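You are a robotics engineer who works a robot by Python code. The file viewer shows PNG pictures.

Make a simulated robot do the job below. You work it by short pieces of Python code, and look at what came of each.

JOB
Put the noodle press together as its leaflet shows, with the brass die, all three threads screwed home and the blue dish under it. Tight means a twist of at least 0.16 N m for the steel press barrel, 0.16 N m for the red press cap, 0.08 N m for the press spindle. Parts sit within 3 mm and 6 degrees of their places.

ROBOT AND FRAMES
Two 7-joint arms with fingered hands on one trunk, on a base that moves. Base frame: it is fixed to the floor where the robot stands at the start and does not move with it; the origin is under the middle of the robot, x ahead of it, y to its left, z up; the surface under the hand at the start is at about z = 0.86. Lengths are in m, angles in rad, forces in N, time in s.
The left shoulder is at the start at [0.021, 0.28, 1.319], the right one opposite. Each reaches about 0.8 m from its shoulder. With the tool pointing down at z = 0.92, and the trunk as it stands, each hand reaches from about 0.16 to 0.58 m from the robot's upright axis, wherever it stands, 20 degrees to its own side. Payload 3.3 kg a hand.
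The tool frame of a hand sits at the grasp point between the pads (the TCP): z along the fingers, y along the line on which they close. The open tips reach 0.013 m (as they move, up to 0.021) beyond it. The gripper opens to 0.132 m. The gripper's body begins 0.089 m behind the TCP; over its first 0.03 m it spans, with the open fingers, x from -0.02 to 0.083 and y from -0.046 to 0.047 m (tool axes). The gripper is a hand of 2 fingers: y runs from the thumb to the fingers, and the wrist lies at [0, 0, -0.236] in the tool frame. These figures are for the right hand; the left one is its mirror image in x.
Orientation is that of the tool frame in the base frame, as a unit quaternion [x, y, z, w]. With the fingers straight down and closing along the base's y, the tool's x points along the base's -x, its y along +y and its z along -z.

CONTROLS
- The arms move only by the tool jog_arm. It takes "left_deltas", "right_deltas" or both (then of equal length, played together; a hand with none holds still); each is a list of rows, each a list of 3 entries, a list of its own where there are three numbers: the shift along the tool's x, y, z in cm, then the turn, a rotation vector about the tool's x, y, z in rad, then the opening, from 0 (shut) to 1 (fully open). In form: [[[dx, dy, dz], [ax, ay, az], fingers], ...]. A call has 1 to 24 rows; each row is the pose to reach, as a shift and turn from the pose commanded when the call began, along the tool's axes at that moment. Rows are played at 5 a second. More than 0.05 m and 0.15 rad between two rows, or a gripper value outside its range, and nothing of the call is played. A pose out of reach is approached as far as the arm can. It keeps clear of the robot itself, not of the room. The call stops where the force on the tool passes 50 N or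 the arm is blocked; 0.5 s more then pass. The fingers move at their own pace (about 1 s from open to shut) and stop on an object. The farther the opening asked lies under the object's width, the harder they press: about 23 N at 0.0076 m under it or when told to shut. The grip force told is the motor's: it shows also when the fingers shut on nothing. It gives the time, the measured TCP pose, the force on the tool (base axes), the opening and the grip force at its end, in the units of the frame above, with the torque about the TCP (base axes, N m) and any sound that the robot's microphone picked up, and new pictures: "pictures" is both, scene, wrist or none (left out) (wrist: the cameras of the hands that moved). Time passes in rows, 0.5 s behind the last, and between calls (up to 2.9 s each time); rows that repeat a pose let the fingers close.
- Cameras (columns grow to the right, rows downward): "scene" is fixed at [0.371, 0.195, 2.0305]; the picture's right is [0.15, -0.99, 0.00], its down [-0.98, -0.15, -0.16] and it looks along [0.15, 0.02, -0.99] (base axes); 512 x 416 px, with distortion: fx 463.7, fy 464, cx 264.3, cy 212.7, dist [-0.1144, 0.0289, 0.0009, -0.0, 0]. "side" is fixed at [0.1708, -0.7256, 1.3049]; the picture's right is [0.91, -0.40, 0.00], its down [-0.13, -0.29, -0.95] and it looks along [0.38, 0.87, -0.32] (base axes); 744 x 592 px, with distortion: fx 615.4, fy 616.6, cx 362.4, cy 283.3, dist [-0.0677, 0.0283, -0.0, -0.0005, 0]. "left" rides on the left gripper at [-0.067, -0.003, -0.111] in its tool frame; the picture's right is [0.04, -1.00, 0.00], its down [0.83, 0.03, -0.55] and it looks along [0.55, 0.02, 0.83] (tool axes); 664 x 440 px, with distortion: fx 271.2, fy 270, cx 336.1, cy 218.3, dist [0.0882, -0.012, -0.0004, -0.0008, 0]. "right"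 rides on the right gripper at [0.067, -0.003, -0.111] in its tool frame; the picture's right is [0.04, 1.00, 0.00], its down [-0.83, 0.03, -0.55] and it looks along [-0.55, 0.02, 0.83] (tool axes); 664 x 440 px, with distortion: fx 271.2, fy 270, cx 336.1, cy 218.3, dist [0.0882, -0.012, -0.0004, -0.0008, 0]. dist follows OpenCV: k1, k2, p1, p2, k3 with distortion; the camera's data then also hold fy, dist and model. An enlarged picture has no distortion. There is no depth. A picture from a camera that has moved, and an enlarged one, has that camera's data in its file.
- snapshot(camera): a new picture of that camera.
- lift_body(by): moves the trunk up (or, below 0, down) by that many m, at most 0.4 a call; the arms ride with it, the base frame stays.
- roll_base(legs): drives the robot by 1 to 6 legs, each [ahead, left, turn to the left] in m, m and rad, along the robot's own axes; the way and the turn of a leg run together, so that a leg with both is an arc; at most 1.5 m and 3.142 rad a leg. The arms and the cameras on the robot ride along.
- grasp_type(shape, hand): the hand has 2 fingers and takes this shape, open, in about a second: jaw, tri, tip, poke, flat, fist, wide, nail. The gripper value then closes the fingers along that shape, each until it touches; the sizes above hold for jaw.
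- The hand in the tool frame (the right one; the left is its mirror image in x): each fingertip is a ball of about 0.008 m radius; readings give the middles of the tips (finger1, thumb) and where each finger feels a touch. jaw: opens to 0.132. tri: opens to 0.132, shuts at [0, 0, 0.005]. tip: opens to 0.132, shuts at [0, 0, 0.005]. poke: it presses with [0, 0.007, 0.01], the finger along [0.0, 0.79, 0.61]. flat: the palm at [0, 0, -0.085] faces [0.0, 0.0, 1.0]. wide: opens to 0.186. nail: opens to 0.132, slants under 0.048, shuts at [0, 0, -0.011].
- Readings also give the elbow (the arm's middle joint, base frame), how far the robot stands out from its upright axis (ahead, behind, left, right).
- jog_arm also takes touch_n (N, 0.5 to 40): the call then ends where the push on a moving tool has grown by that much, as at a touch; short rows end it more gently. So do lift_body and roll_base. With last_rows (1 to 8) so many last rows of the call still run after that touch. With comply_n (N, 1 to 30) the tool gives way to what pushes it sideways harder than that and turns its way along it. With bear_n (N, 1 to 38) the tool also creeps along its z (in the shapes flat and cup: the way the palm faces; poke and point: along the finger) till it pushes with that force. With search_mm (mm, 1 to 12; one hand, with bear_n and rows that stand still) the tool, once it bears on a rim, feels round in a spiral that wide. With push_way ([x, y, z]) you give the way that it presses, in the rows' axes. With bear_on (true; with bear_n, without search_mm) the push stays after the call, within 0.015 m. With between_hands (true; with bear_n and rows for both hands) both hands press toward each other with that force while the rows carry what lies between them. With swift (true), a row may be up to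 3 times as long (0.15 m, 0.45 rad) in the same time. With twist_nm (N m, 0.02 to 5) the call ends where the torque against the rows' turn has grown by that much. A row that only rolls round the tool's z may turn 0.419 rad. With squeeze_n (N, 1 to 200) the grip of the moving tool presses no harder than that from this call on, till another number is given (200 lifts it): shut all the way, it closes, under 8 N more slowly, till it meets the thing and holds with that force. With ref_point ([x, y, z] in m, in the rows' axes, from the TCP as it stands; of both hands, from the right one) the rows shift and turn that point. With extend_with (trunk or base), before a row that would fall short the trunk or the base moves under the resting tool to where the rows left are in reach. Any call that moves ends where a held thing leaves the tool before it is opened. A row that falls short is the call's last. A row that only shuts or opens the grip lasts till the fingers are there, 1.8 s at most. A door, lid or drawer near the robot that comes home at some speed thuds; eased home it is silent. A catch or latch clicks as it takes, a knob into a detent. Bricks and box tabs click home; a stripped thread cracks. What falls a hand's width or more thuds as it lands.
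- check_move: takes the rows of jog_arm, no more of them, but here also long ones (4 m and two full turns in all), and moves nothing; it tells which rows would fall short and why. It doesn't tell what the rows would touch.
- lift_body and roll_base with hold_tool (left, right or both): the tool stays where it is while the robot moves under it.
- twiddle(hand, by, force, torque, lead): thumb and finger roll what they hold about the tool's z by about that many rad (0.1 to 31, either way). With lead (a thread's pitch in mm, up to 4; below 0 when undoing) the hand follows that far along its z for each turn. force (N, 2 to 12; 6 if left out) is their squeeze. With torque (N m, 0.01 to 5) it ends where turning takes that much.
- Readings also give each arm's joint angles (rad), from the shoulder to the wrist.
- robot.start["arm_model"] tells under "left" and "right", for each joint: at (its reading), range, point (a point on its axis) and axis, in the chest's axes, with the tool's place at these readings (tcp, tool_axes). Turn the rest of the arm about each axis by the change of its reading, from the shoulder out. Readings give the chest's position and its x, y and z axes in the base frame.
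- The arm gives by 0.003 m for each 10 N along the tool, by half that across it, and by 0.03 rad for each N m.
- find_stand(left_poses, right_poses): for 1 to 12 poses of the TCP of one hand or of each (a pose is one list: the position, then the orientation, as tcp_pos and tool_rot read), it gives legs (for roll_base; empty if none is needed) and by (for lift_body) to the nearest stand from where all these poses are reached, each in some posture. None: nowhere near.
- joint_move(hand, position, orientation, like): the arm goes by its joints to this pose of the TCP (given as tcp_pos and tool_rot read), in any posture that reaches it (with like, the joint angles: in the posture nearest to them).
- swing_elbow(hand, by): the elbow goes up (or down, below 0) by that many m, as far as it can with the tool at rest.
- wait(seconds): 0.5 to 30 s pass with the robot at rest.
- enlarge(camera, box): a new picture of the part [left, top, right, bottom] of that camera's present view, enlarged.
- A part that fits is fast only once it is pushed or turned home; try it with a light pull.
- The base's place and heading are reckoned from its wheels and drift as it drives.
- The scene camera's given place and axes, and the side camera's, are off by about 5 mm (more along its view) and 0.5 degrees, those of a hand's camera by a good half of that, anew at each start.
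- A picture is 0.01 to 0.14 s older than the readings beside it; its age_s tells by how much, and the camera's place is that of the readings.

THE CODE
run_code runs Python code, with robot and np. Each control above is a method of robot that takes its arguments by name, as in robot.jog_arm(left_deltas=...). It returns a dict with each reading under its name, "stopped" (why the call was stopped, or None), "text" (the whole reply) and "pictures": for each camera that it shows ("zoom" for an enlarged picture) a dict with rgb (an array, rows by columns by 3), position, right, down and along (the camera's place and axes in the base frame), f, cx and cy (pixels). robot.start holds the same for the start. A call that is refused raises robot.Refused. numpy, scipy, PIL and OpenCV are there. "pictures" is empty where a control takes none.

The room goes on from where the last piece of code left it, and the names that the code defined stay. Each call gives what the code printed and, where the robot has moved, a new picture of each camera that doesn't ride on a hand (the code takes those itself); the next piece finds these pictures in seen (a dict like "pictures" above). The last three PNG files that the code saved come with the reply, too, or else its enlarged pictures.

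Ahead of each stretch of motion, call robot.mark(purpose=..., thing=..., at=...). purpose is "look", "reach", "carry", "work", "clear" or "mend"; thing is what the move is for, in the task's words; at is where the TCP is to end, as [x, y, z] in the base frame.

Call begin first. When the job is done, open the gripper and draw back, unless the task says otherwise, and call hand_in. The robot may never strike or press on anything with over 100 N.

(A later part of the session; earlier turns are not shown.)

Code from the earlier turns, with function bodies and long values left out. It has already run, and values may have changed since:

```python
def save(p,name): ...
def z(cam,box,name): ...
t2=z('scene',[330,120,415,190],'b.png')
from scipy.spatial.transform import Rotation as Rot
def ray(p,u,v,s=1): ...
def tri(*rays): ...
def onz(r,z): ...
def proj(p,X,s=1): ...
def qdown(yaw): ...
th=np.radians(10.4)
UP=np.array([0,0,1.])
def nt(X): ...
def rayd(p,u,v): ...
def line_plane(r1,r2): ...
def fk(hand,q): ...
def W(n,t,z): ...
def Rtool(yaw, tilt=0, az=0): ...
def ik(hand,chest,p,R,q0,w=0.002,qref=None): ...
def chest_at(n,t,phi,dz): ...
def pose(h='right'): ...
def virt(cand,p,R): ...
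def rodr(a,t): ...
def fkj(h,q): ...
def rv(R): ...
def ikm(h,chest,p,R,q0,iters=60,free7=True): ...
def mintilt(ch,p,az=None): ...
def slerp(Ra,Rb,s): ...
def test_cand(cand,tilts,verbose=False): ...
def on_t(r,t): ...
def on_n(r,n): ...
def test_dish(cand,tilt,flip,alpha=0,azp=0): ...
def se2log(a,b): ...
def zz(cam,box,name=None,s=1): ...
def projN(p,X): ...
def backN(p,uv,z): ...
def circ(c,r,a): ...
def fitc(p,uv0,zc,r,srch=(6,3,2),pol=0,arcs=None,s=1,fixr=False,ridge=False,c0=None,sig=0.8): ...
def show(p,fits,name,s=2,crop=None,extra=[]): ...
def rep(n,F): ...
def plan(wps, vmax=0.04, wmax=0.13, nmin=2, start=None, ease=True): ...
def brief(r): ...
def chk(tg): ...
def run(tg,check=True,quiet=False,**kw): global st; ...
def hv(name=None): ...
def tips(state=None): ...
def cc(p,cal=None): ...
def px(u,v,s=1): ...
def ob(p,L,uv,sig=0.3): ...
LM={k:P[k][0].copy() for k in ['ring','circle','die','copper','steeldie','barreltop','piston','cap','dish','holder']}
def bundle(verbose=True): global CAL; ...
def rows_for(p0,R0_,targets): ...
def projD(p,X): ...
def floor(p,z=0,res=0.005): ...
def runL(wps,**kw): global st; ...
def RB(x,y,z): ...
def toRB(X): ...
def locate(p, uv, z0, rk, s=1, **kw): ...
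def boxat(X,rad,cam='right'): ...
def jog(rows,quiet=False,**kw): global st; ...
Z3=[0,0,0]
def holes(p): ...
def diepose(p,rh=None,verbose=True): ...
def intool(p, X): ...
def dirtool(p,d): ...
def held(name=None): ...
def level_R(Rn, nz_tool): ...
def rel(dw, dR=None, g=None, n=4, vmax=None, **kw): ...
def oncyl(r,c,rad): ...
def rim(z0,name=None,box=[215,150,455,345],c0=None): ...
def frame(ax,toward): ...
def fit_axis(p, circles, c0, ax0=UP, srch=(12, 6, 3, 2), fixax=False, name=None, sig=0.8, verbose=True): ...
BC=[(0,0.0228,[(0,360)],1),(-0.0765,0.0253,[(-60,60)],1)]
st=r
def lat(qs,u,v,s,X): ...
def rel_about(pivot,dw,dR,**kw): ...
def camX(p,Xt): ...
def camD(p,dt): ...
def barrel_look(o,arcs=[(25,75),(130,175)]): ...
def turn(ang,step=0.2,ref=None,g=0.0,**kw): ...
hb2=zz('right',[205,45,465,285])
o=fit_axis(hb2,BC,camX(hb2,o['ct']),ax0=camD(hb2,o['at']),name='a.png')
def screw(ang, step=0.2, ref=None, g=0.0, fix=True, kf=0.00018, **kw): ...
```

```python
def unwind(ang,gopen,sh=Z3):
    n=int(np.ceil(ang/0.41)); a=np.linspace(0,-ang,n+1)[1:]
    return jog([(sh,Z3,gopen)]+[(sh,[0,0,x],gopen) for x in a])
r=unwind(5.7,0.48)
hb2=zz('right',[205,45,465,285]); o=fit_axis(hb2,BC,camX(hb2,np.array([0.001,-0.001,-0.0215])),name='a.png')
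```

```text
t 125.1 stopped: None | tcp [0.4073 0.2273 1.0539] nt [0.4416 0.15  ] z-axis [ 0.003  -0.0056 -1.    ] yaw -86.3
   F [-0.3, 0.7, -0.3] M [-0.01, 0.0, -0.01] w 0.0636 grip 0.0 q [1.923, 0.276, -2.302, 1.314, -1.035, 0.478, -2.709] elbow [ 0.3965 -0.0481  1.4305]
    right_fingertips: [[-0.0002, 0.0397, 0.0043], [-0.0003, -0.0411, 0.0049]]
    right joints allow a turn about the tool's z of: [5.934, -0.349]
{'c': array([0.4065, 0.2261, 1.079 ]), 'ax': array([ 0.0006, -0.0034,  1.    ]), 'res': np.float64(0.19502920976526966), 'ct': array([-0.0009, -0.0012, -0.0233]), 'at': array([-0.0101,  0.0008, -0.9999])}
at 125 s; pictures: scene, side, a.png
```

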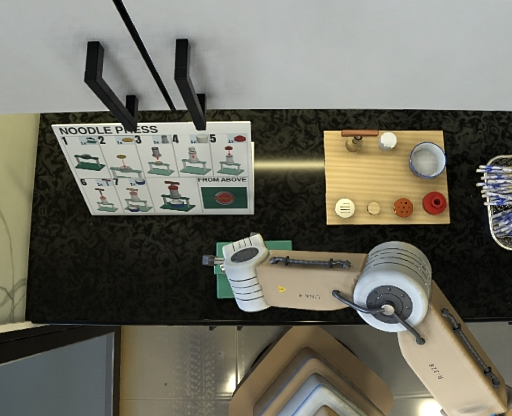

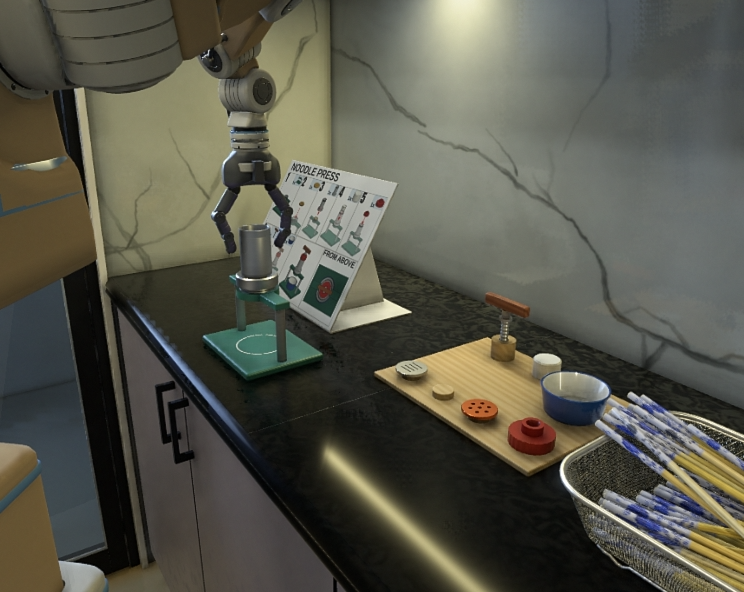

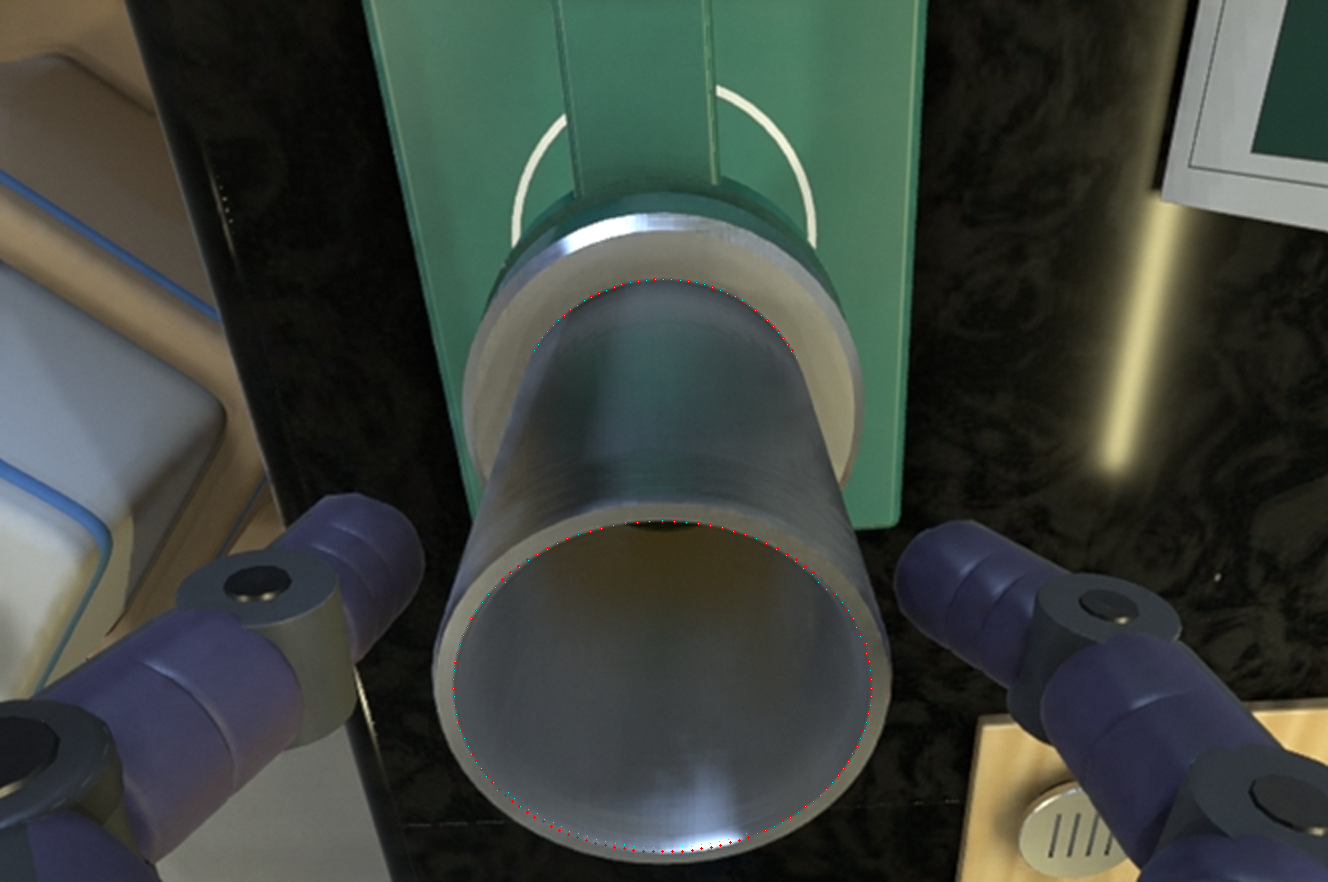

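```python
r=jog([([-0.1,0,0],Z3,0.0)],squeeze_n=11)
r=screw(2.85,step=0.12,fix=False,bear_n=3,twist_nm=0.18)
if not r['stopped']:
    r=screw(2.85,step=0.12,bear_n=3,twist_nm=0.16)
sb=zz('side',[220,240,300,310],'b.png',1.5)
```

```text
t 126.4 stopped: None | tcp [0.4093 0.2266 1.0549] nt [0.4435 0.149 ] z-axis [ 0.003  -0.0056 -1.    ] yaw -86.4
   F [-0.3, 0.9, 0.3] M [0.0, 0.03, 0.0] w 0.0459 grip 11.4 q [1.925, 0.281, -2.302, 1.319, -1.035, 0.475, -2.705] elbow [ 0.3961 -0.0471  1.4329]
    right_fingertips: [[-0.0004, 0.0299, 0.0047], [0.0005, -0.0319, 0.0031]]
    right_touch: [[-0.0003, 0.0237, 0.0045], [-0.0001, -0.0262, 0.0041]]
    right joints allow a turn about the tool's z of: [5.934, -0.349]
t 131.6 stopped: None | tcp [0.4079 0.2279 1.0526] nt [0.4423 0.1505] z-axis [-0.0016  0.0011 -1.    ] yaw 110.8
   F [-2.9, 3.3, 4.1] M [0.02, 0.03, 0.02] w 0.0457 grip 10.8 q [1.669, 0.36, -1.747, 1.141, -1.475, 0.14, -0.124] elbow [ 0.4122 -0.0513  1.3746]
    right_fingertips: [[-0.0004, 0.0299, 0.0047], [0.0001, -0.0312, 0.0036]]
    right_touch: [[0.0002, 0.0252, 0.0048], [0.0009, -0.0249, 0.0044]]
    right joints allow a turn about the tool's z of: [3.142, -3.316]
t 136.8 stopped: None | tcp [0.4079 0.2268 1.0509] nt [0.4421 0.1494] z-axis [-0.0009 -0.0063 -1.    ] yaw -53.1
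   F [0.5, 0.3, 2.9] M [0.04, 0.0, 0.06] w 0.0457 grip 11.1 q [1.662, 0.356, -1.738, 1.134, -1.485, 0.131, 2.731] elbow [ 0.4128 -0.053   1.3766]
    right_fingertips: [[-0.0004, 0.0299, 0.0047], [0.0001, -0.0312, 0.0036]]
    right_touch: [[-0.0005, 0.0245, 0.0044], [-0.0003, -0.0255, 0.0041]]
    right joints allow a turn about the tool's z of: [0.175, -6.109]
at 137 s; pictures: scene, side, b.png
```

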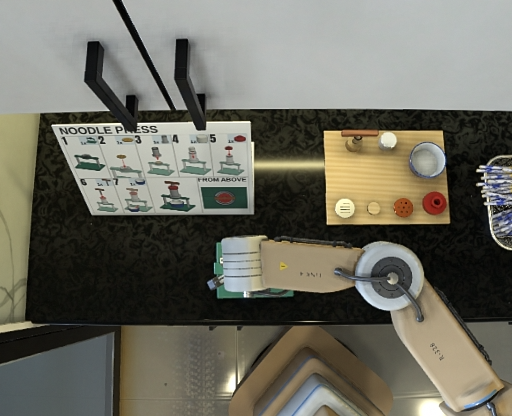

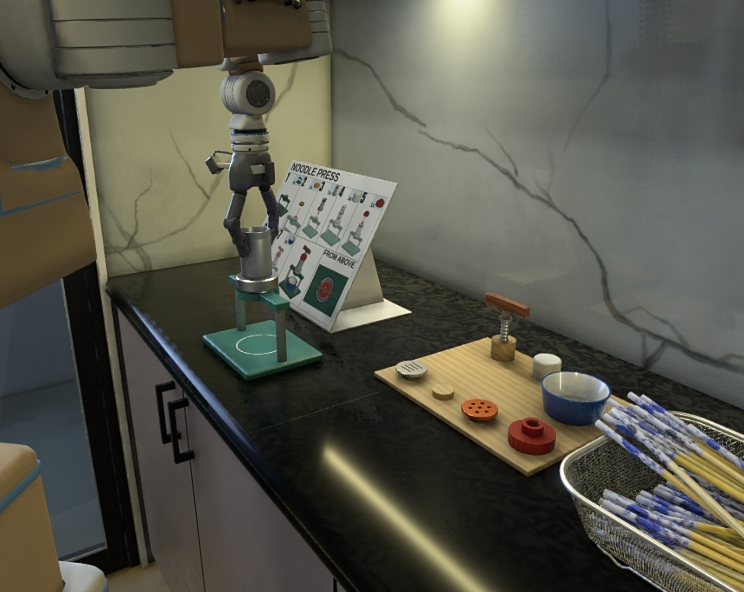

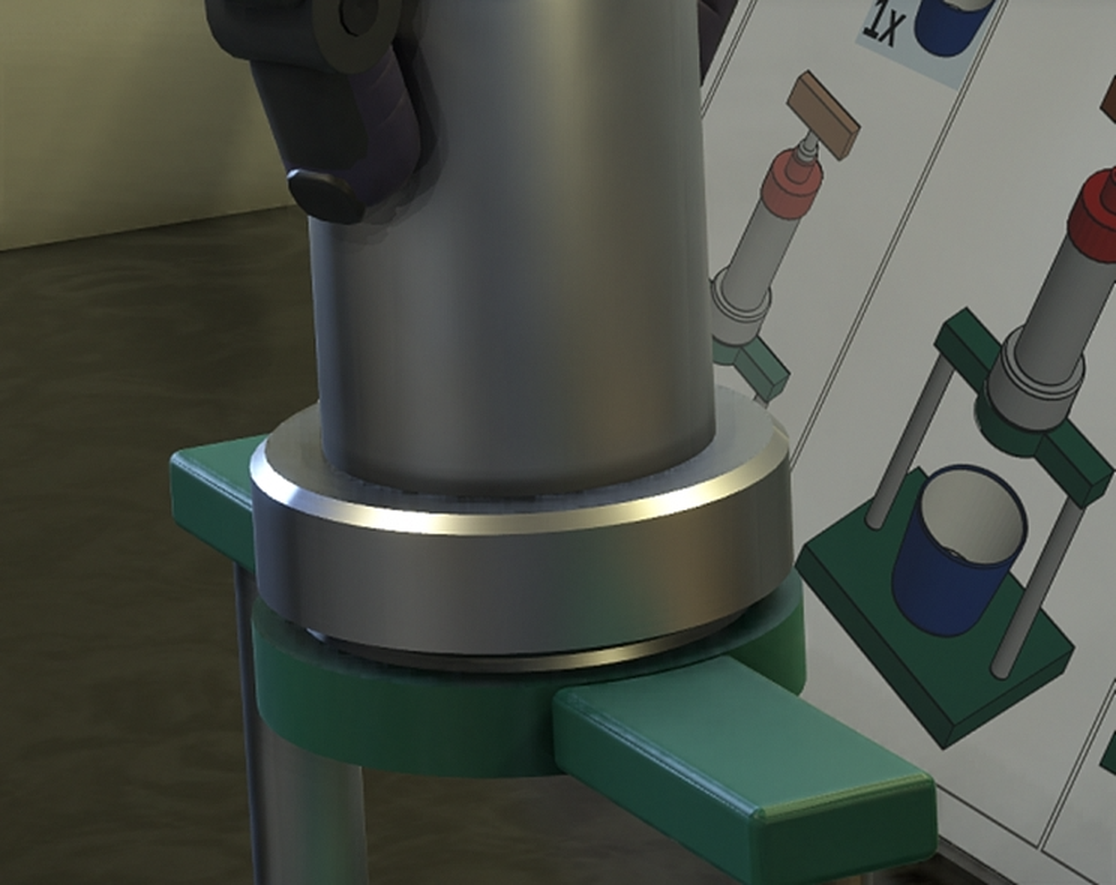

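```python
def regrip_barrel():
    global o
    unwind(5.7,0.46)
    hb2=zz('right',[205,45,465,285]); o=fit_axis(hb2,BC,camX(hb2,np.array([0.0,-0.001,-0.0225])))
    e=o['ct']-o['at']*0.027-np.array([0.0005,-0.0008,0]); e[2]=0
    if np.linalg.norm(e)>0.004: raise RuntimeError('off centre %s'%e)
    jog([(e*100,Z3,0.0)],quiet=True)
regrip_barrel()
r=screw(2.85,step=0.12,fix=False,bear_n=3,twist_nm=0.18)
if not r['stopped'] and r['right_torque'][2]<0.11:
    r=screw(2.85,step=0.12,bear_n=3,twist_nm=0.16)
sb=zz('side',[220,240,300,310],'b.png',1.5)
```

```text
t 140.9 stopped: None | tcp [0.4089 0.2258 1.0498] nt [0.4429 0.1483] z-axis [ 0.0073 -0.0068 -0.9999] yaw -86.0
   F [-0.4, -0.3, -0.2] M [-0.02, 0.01, 0.03] w 0.0605 grip 0.1 q [1.932, 0.276, -2.325, 1.332, -1.011, 0.476, -2.693] elbow [ 0.396  -0.047   1.4336]
    right_fingertips: [[0.0, 0.0379, 0.0057], [-0.0004, -0.0386, 0.0039]]
    right joints allow a turn about the tool's z of: [5.934, -0.349]
{'c': array([0.4071, 0.2268, 1.0763]), 'ax': array([ 0.0001, -0.0036,  1.    ]), 'res': np.float64(0.18589315578608345), 'ct': array([ 0.0004, -0.0018, -0.025 ]), 'at': array([-0.0087,  0.0066, -0.9999])}
t 146.8 stopped: None | tcp [0.4069 0.2279 1.0482] nt [0.4414 0.1507] z-axis [ 0.0034  0.0049 -1.    ] yaw 110.4
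   F [1.4, 4.3, 3.0] M [0.04, 0.02, 0.0] w 0.0463 grip 10.7 q [1.672, 0.367, -1.756, 1.168, -1.463, 0.136, -0.098] elbow [ 0.4133 -0.0579  1.3729]
    right_fingertips: [[0.0001, 0.0313, 0.005], [0.0008, -0.0307, 0.0034]]
    right_touch: [[0.0012, 0.0256, 0.0051], [-0.0003, -0.0263, 0.0039]]
    right joints allow a turn about the tool's z of: [3.142, -3.316]
t 152.0 stopped: None | tcp [0.4072 0.2268 1.0462] nt [0.4415 0.1496] z-axis [ 0.0072  0.0009 -1.    ] yaw -52.7
   F [2.0, -2.3, 3.7] M [0.02, -0.04, 0.06] w 0.0463 grip 10.8 q [1.656, 0.363, -1.73, 1.148, -1.48, 0.117, 2.733] elbow [ 0.4098 -0.0527  1.3703]
    right_fingertips: [[0.0001, 0.0313, 0.005], [0.0008, -0.0307, 0.0034]]
    right_touch: [[0.0009, 0.0261, 0.0057], [-0.0002, -0.0257, 0.0039]]
    right joints allow a turn about the tool's z of: [0.175, -6.109]
at 152 s; pictures: scene, side, b.png
```

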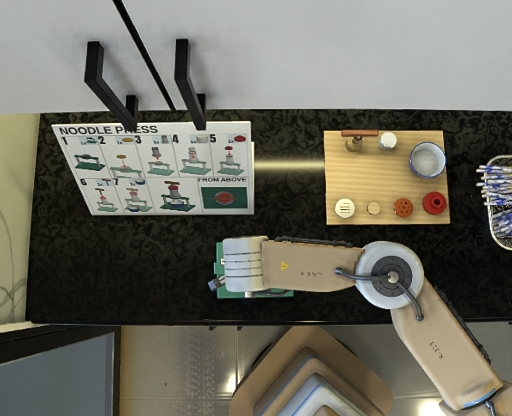

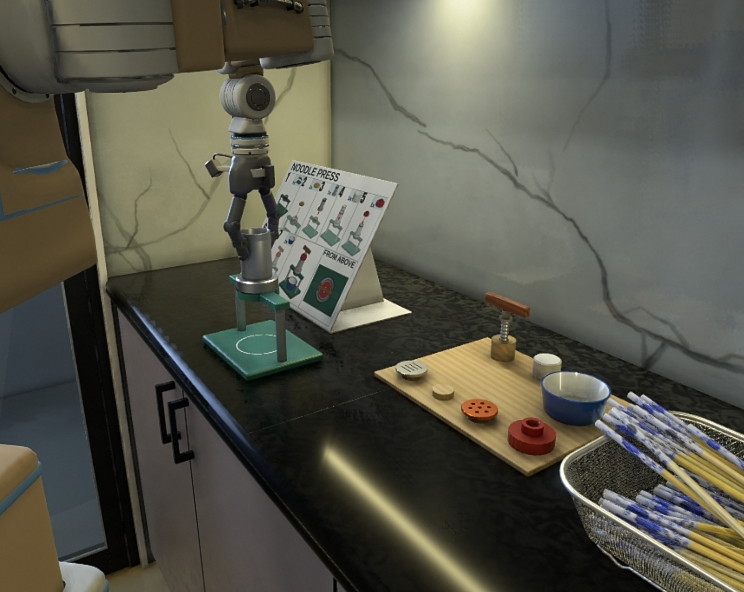

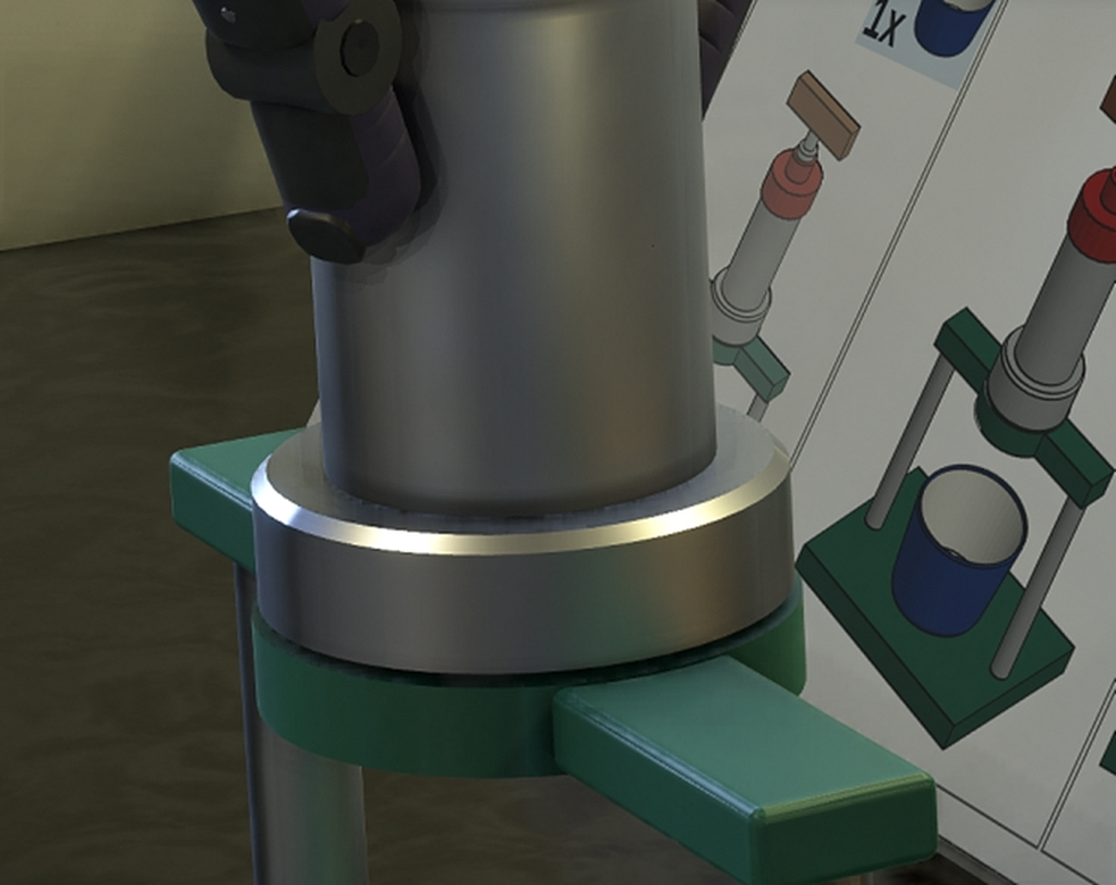

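```python
unwind(4.1,0.46)
hb2=zz('right',[205,45,465,285]); o=fit_axis(hb2,BC,camX(hb2,np.array([0.0,-0.001,-0.026])))
e=o['ct']-o['at']*0.03-np.array([0.0005,-0.0008,0]); e[2]=0; print(e)
assert np.linalg.norm(e)<0.004
r=jog([(e*100,Z3,0.0)],squeeze_n=13)
r=screw(2.16,step=0.09,fix=False,bear_n=4,twist_nm=0.2)
sb=zz('side',[220,240,300,310],'b.png',1.5)
```

```text
t 156.1 stopped: None | tcp [0.4084 0.2267 1.045 ] nt [0.4426 0.1493] z-axis [ 0.0042 -0.0079 -1.    ] yaw -177.4
   F [-0.3, 0.0, 1.0] M [-0.02, -0.02, 0.03] w 0.0602 grip 0.0 q [1.873, 0.297, -2.225, 1.295, -1.101, 0.421, -1.154] elbow [ 0.4    -0.0462  1.4182]
    right_fingertips: [[0.0006, 0.0376, 0.0052], [-0.0003, -0.0389, 0.0046]]
    right joints allow a turn about the tool's z of: [4.363, -1.92]
{'c': array([0.4063, 0.2282, 1.0729]), 'ax': array([-0.0051, -0.0011,  1.    ]), 'res': np.float64(0.19067520882303607), 'ct': array([-0.0004, -0.0022, -0.0269]), 'at': array([-0.0017,  0.0068, -1.    ])}
[-0.0009 -0.0016  0.    ]
t 156.8 stopped: None | tcp [0.4065 0.2275 1.0448] nt [0.4409 0.1504] z-axis [ 0.0041 -0.0059 -1.    ] yaw -177.7
   F [0.1, -0.4, -0.2] M [0.0, -0.03, 0.03] w 0.0479 grip 1.8 q [1.871, 0.29, -2.224, 1.288, -1.101, 0.422, -1.148] elbow [ 0.3967 -0.0469  1.4199]
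    right_fingertips: [[-0.0003, 0.0328, 0.0046], [0.0004, -0.0322, 0.0049]]
    right_touch: [[-0.0002, 0.0265, 0.004], [-0.0007, -0.0239, 0.0045]]
    right joints allow a turn about the tool's z of: [4.363, -1.92]
Traceback (most recent call last):
  File "code72", line 6, in <module>
    r=screw(2.16,step=0.09,fix=False,bear_n=4,twist_nm=0.2)
  File "code68", line 14, in screw
    return jog(rows,**kw)
  File "code42", line 3, in jog
    r=robot.jog_arm(right_deltas=[[list(map(float,a)),list(map(float,b)),float(g)] for a,b,g in rows],**kw); st=r; G['right']=rows[-1][2]
Refused: the rows must be a list of 1 to 24 entries
at 157 s; pictures: scene, side, 337_zoom.png
```

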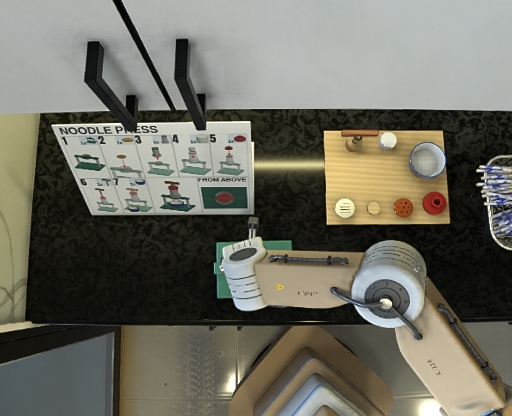

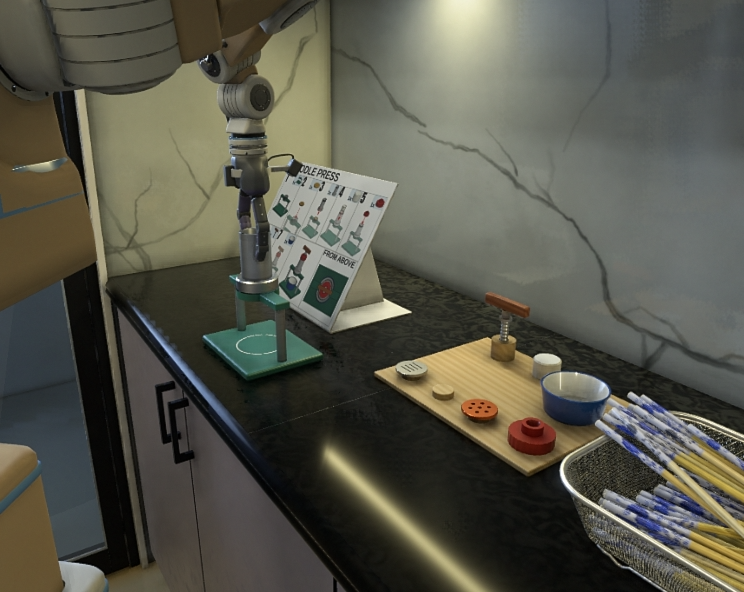

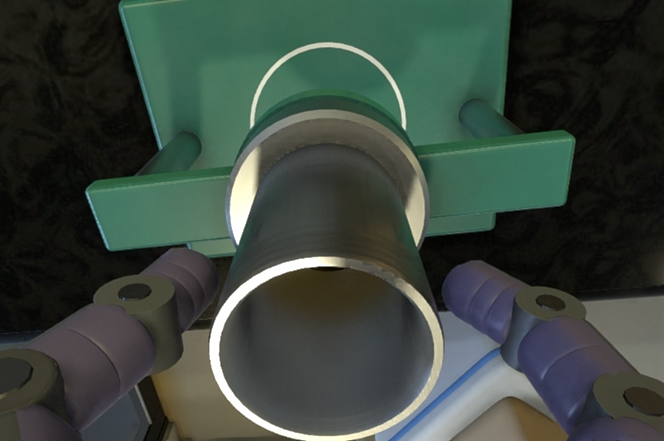

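```python
r=screw(2.15,step=0.09,fix=False,bear_n=4,twist_nm=0.2)
sb=zz('side',[220,240,300,310],'b.png',1.5)
```

```text
t 161.5 stopped: stopped in row 20 (right hand): the torque grew by the amount asked; the commanded pose is now the measured one | tcp [0.4084 0.2296 1.0449] nt [0.4431 0.1521] z-axis [ 0.0085 -0.0005 -1.    ] yaw 83.4
   F [1.2, 1.4, 0.0] M [-0.01, 0.03, 0.11] w 0.0454 grip 12.9 q [1.703, 0.346, -1.859, 1.171, -1.391, 0.199, 0.398] elbow [ 0.4112 -0.0518  1.3815]
    right_fingertips: [[0.0, 0.0294, 0.005], [-0.0003, -0.0318, 0.0039]]
    right_touch: [[0.0009, 0.0248, 0.0051], [0.0, -0.0249, 0.0042]]
    right joints allow a turn about the tool's z of: [2.618, -3.665]
    stopped in row 20 (right hand): the torque grew by the amount asked; the commanded pose is now the measured one
at 161 s; pictures: scene, side, b.png
```

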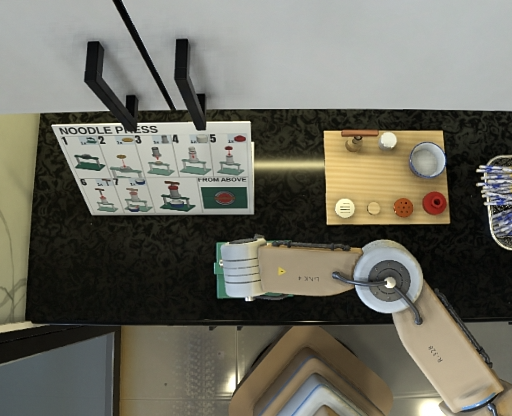

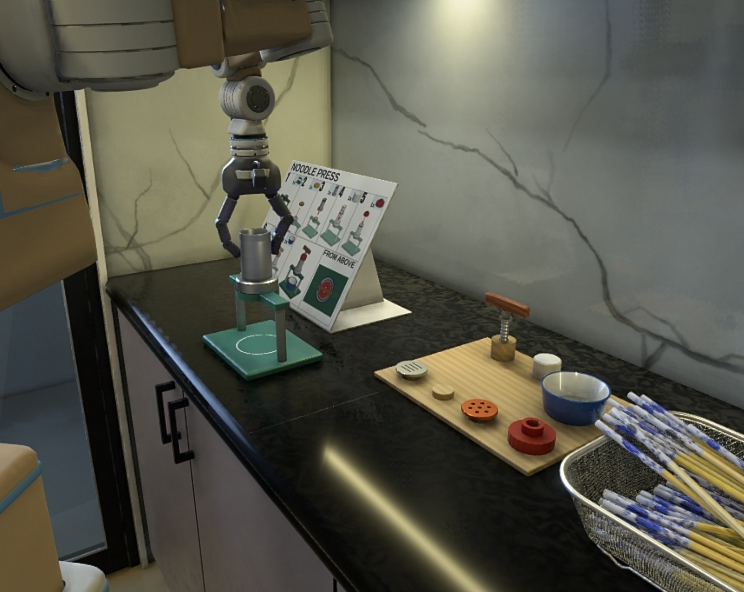

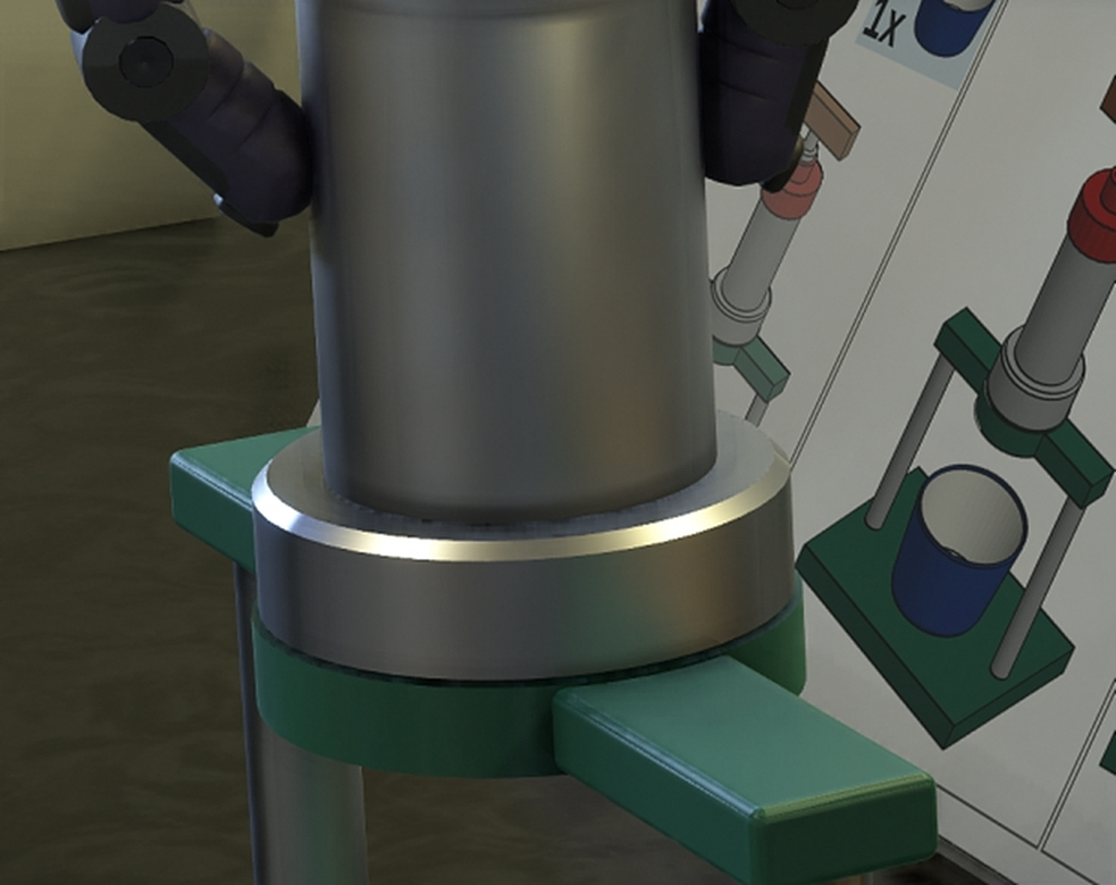

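```python
def snug(target,step=0.02,nmax=8,g=0.0,ref=None,axis=None):
    out=[]
    for i in range(nmax):
        kw={} if ref is None else {'ref_point':[float(x) for x in ref]}
        ax=np.array([0,0,1.]) if axis is None else axis
        r=jog([(Z3,ax*step/2,g),(Z3,ax*step,g)],quiet=True,**kw); pp,RR=pose()
        m=r['right_torque'][2]; out.append((round(np.degrees(np.arctan2(-RR[1,0],-RR[0,0])),1),m,r['right_force'],r.get('heard')))
        print(out[-1])
        if m>=target or r.get('heard'): break
    return r
r=snug(0.25); brief(r)
sb=zz('side',[195,240,335,385],'b.png',1.3)
```

```text
(np.float64(82.6), 0.26, [2.9, -0.9, 0.3], None)
t 162.1 stopped: None | tcp [0.4083 0.2299 1.0449] nt [0.4431 0.1524] z-axis [ 0.0083 -0.0034 -1.    ] yaw 82.6
   F [2.9, -0.9, 0.3] M [-0.01, 0.01, 0.26] w 0.0454 grip 12.9 q [1.73, 0.335, -1.913, 1.18, -1.36, 0.237, 0.431] elbow [ 0.4059 -0.0505  1.3854]
    right_fingertips: [[0.0, 0.0294, 0.005], [-0.0008, -0.0304, 0.0058]]
    right_touch: [[-0.0003, 0.0251, 0.0062], [-0.0005, -0.0253, 0.0043]]
    right joints allow a turn about the tool's z of: [2.618, -3.665]
at 162 s; pictures: scene, side, b.png
```

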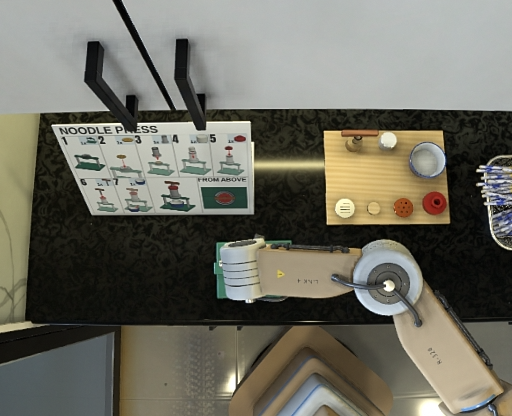

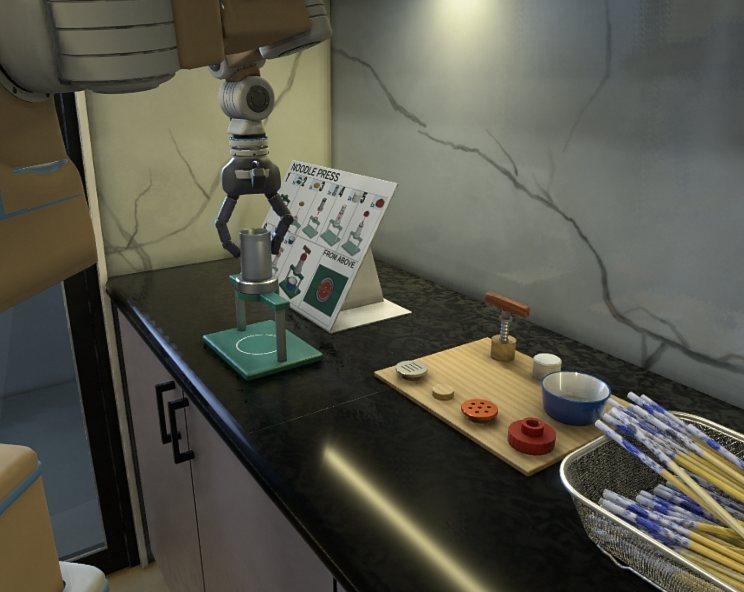

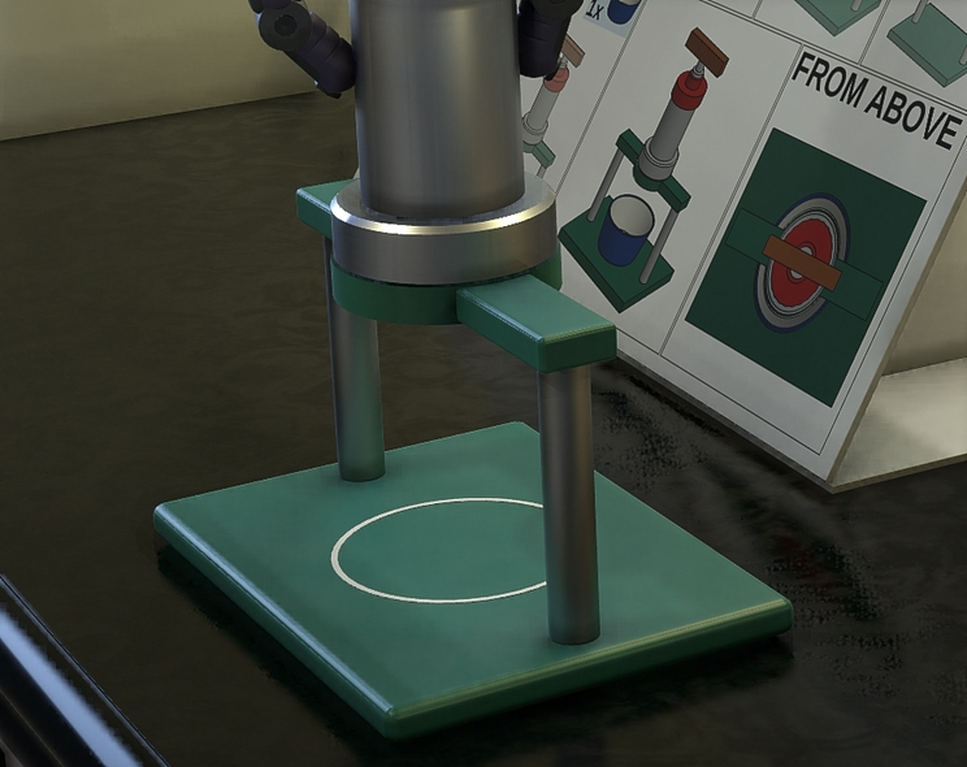

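```python
Fp=fitc(cc(t2),(705,234),0.8979,0.0195,s=2,pol=-1,srch=(4,2),arcs=[(90,270)]); rep('piston top face',Fp); 
Fp2=fitc(cc(t2),(703,238),0.8962,0.0213,s=2,srch=(2,1.5),arcs=[(-90,30)]); rep('piston outer',Fp2)
pis=np.r_[LM['piston'][:2]+[-0.001,0.0005],0.890]
Rp=Rtool(th+np.pi,np.radians(30),th); zt=Rp[:,2]
pp,RR=pose()
robot.mark(purpose='clear',thing='steel press barrel',at=list(pp+[0,0,0.06]))
r=jog([(Z3,Z3,0.47)],quiet=True,squeeze_n=200)
robot.mark(purpose='reach',thing='white piston',at=list(pis-zt*0.005))
Rm=slerp(RR,Rp,0.55)
tg=plan([(pp+[0,0,0.03],RR,0.47),(pp+W(0.02,-0.03,0.065),slerp(RR,Rp,0.12),0.47),(W(0.57,-0.08,1.07),Rm,0.45),(pis-zt*0.12,Rp,0.43),(pis-zt*0.04,Rp,0.42)]); print(len(tg),chk(tg))
print('final',chk(tg+[(pis-zt*0.005,Rp,0.42)]))
r=run(tg); hp=zz('right',[215,85,455,255],'a.png',2); sp=zz('side',[470,270,600,400],'b.png',1.3)
```

```text
piston top face [ 0.7874 -0.0593  0.8979] r 20.09 res 0.24
piston outer   [ 0.7864 -0.0586  0.8962] r 21.15 res 0.04
20 None
final None
t 168.3 stopped: None | tcp [ 0.7695 -0.0594  0.923 ] nt [ 0.7461 -0.1973] z-axis [ 0.49    0.0938 -0.8667] yaw -169.5
   F [0.2, 0.5, -0.6] M [0.0, 0.03, -0.05] w 0.0556 grip 0.1 q [1.346, 1.15, -2.072, 1.026, -0.548, -0.134, -2.283] elbow [ 0.4508 -0.2826  1.3069]
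    right_fingertips: [[0.0005, 0.0365, 0.0055], [-0.0002, -0.0358, 0.0057]]
    right joints allow a turn about the tool's z of: [6.283, -0.873]
at 168 s; pictures: scene, side, a.png, b.png
```

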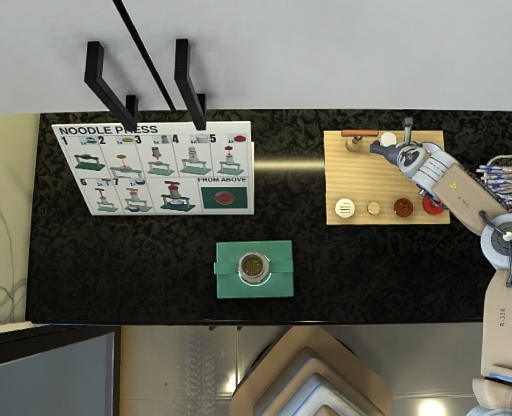

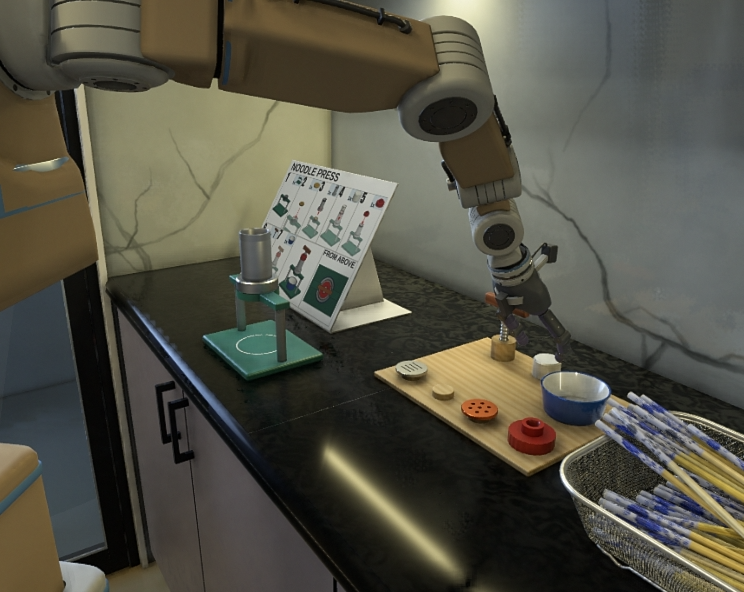

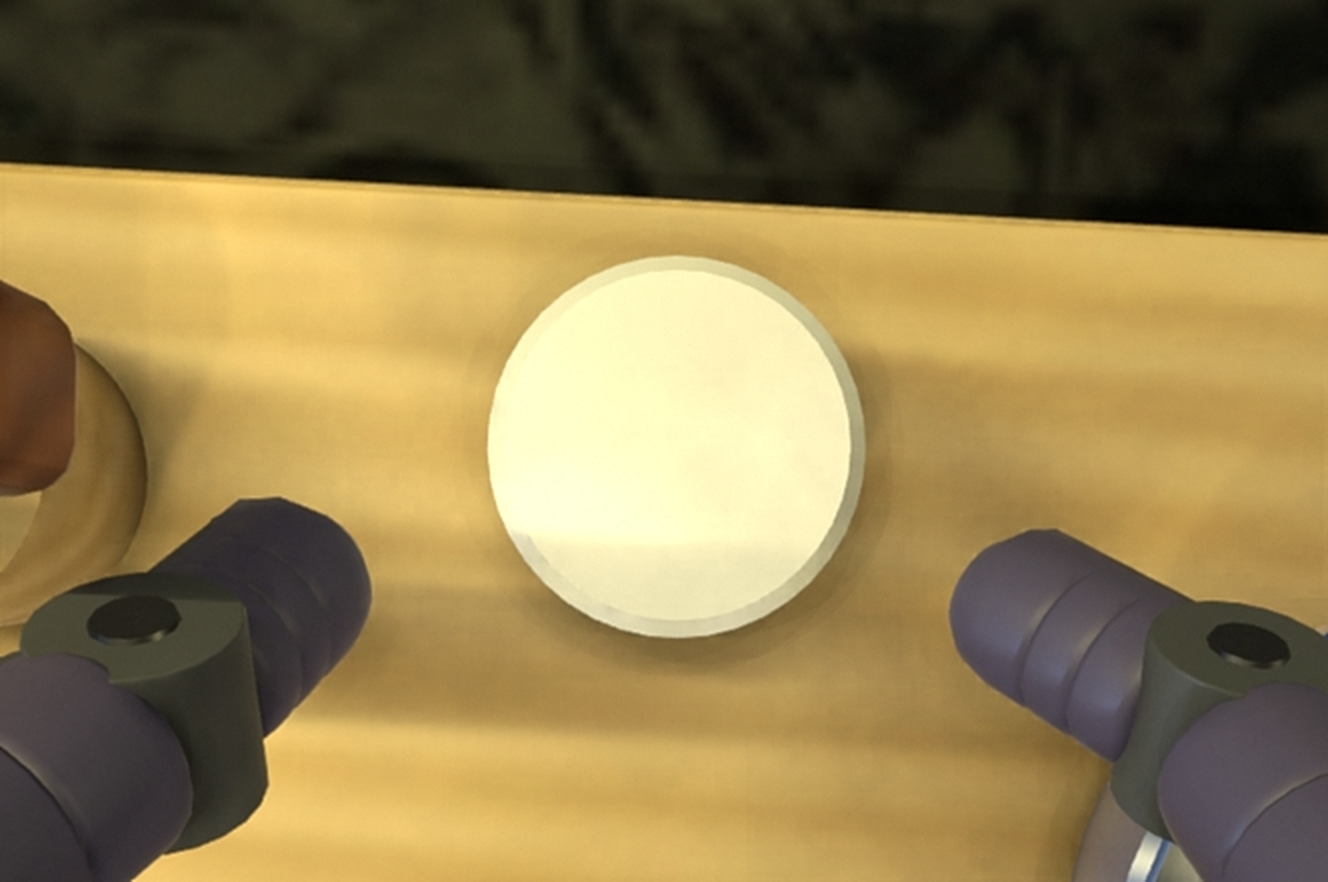

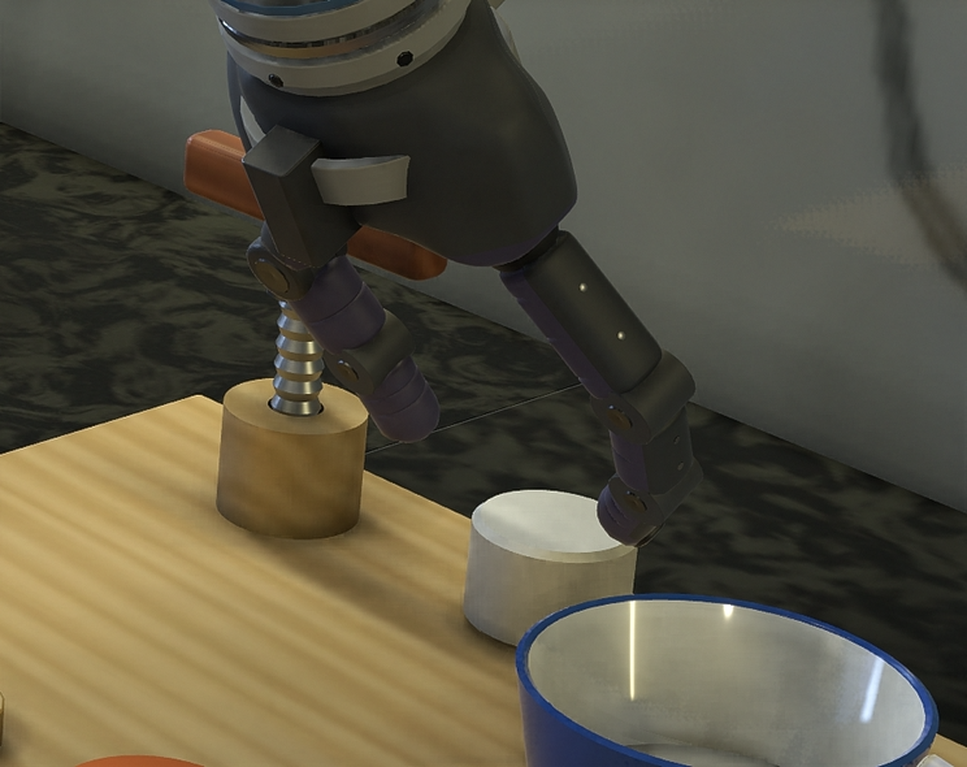

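```python
BIAS=np.array([0.0005,-0.0009,0])
Fp=fitc(cc(hp),(676,447),0.8962,0.0212,s=2,srch=(5,2.5,1.5),pol=0); rep('piston',Fp); RP=Fp['r']
gp=Fp['c']+[0,0,0.8895-0.8962]; e=intool(hp,gp)-BIAS-np.array([0,0,0.0048]); print('grasp in tool',e)
pp,RR=pose()
r=rel(RR@e,dR=rv(Rp@RR.T),g=0.40,n=6)
hp=zz('right',[235,130,435,270]); Fp=fitc(cc(hp),None,0.8962,RP,c0=Fp['c'],srch=(12,5,2)); rep('piston',Fp); show(cc(hp),[Fp],'a.png')
gp=Fp['c']+[0,0,0.8895-0.8962]; e=intool(hp,gp)-BIAS-np.array([0,0,0.0048]); print('grasp in tool',e)
```

```text
piston         [ 0.7877 -0.057   0.8962] r 21.04 res 0.02
grasp in tool [-0.0015  0.0011  0.0358]
t 170.0 stopped: None | tcp [ 0.7848 -0.0587  0.8907] nt [ 0.7613 -0.1994] z-axis [ 0.4924  0.0901 -0.8657] yaw -169.9
   F [-0.6, 0.5, -0.4] M [-0.03, 0.0, 0.03] w 0.0539 grip 0.1 q [1.19, 1.005, -2.07, 0.745, -0.45, 0.007, -2.253] elbow [ 0.449  -0.2504  1.2755]
    right_fingertips: [[0.0, 0.0349, 0.0066], [-0.0002, -0.0358, 0.0057]]
    right joints allow a turn about the tool's z of: [6.283, -1.047]
piston         [ 0.787  -0.0575  0.8962] r 20.95 res 0.03
grasp in tool [ 0.0007 -0.0014 -0.0003]
at 170 s; pictures: scene, side, a.png
```

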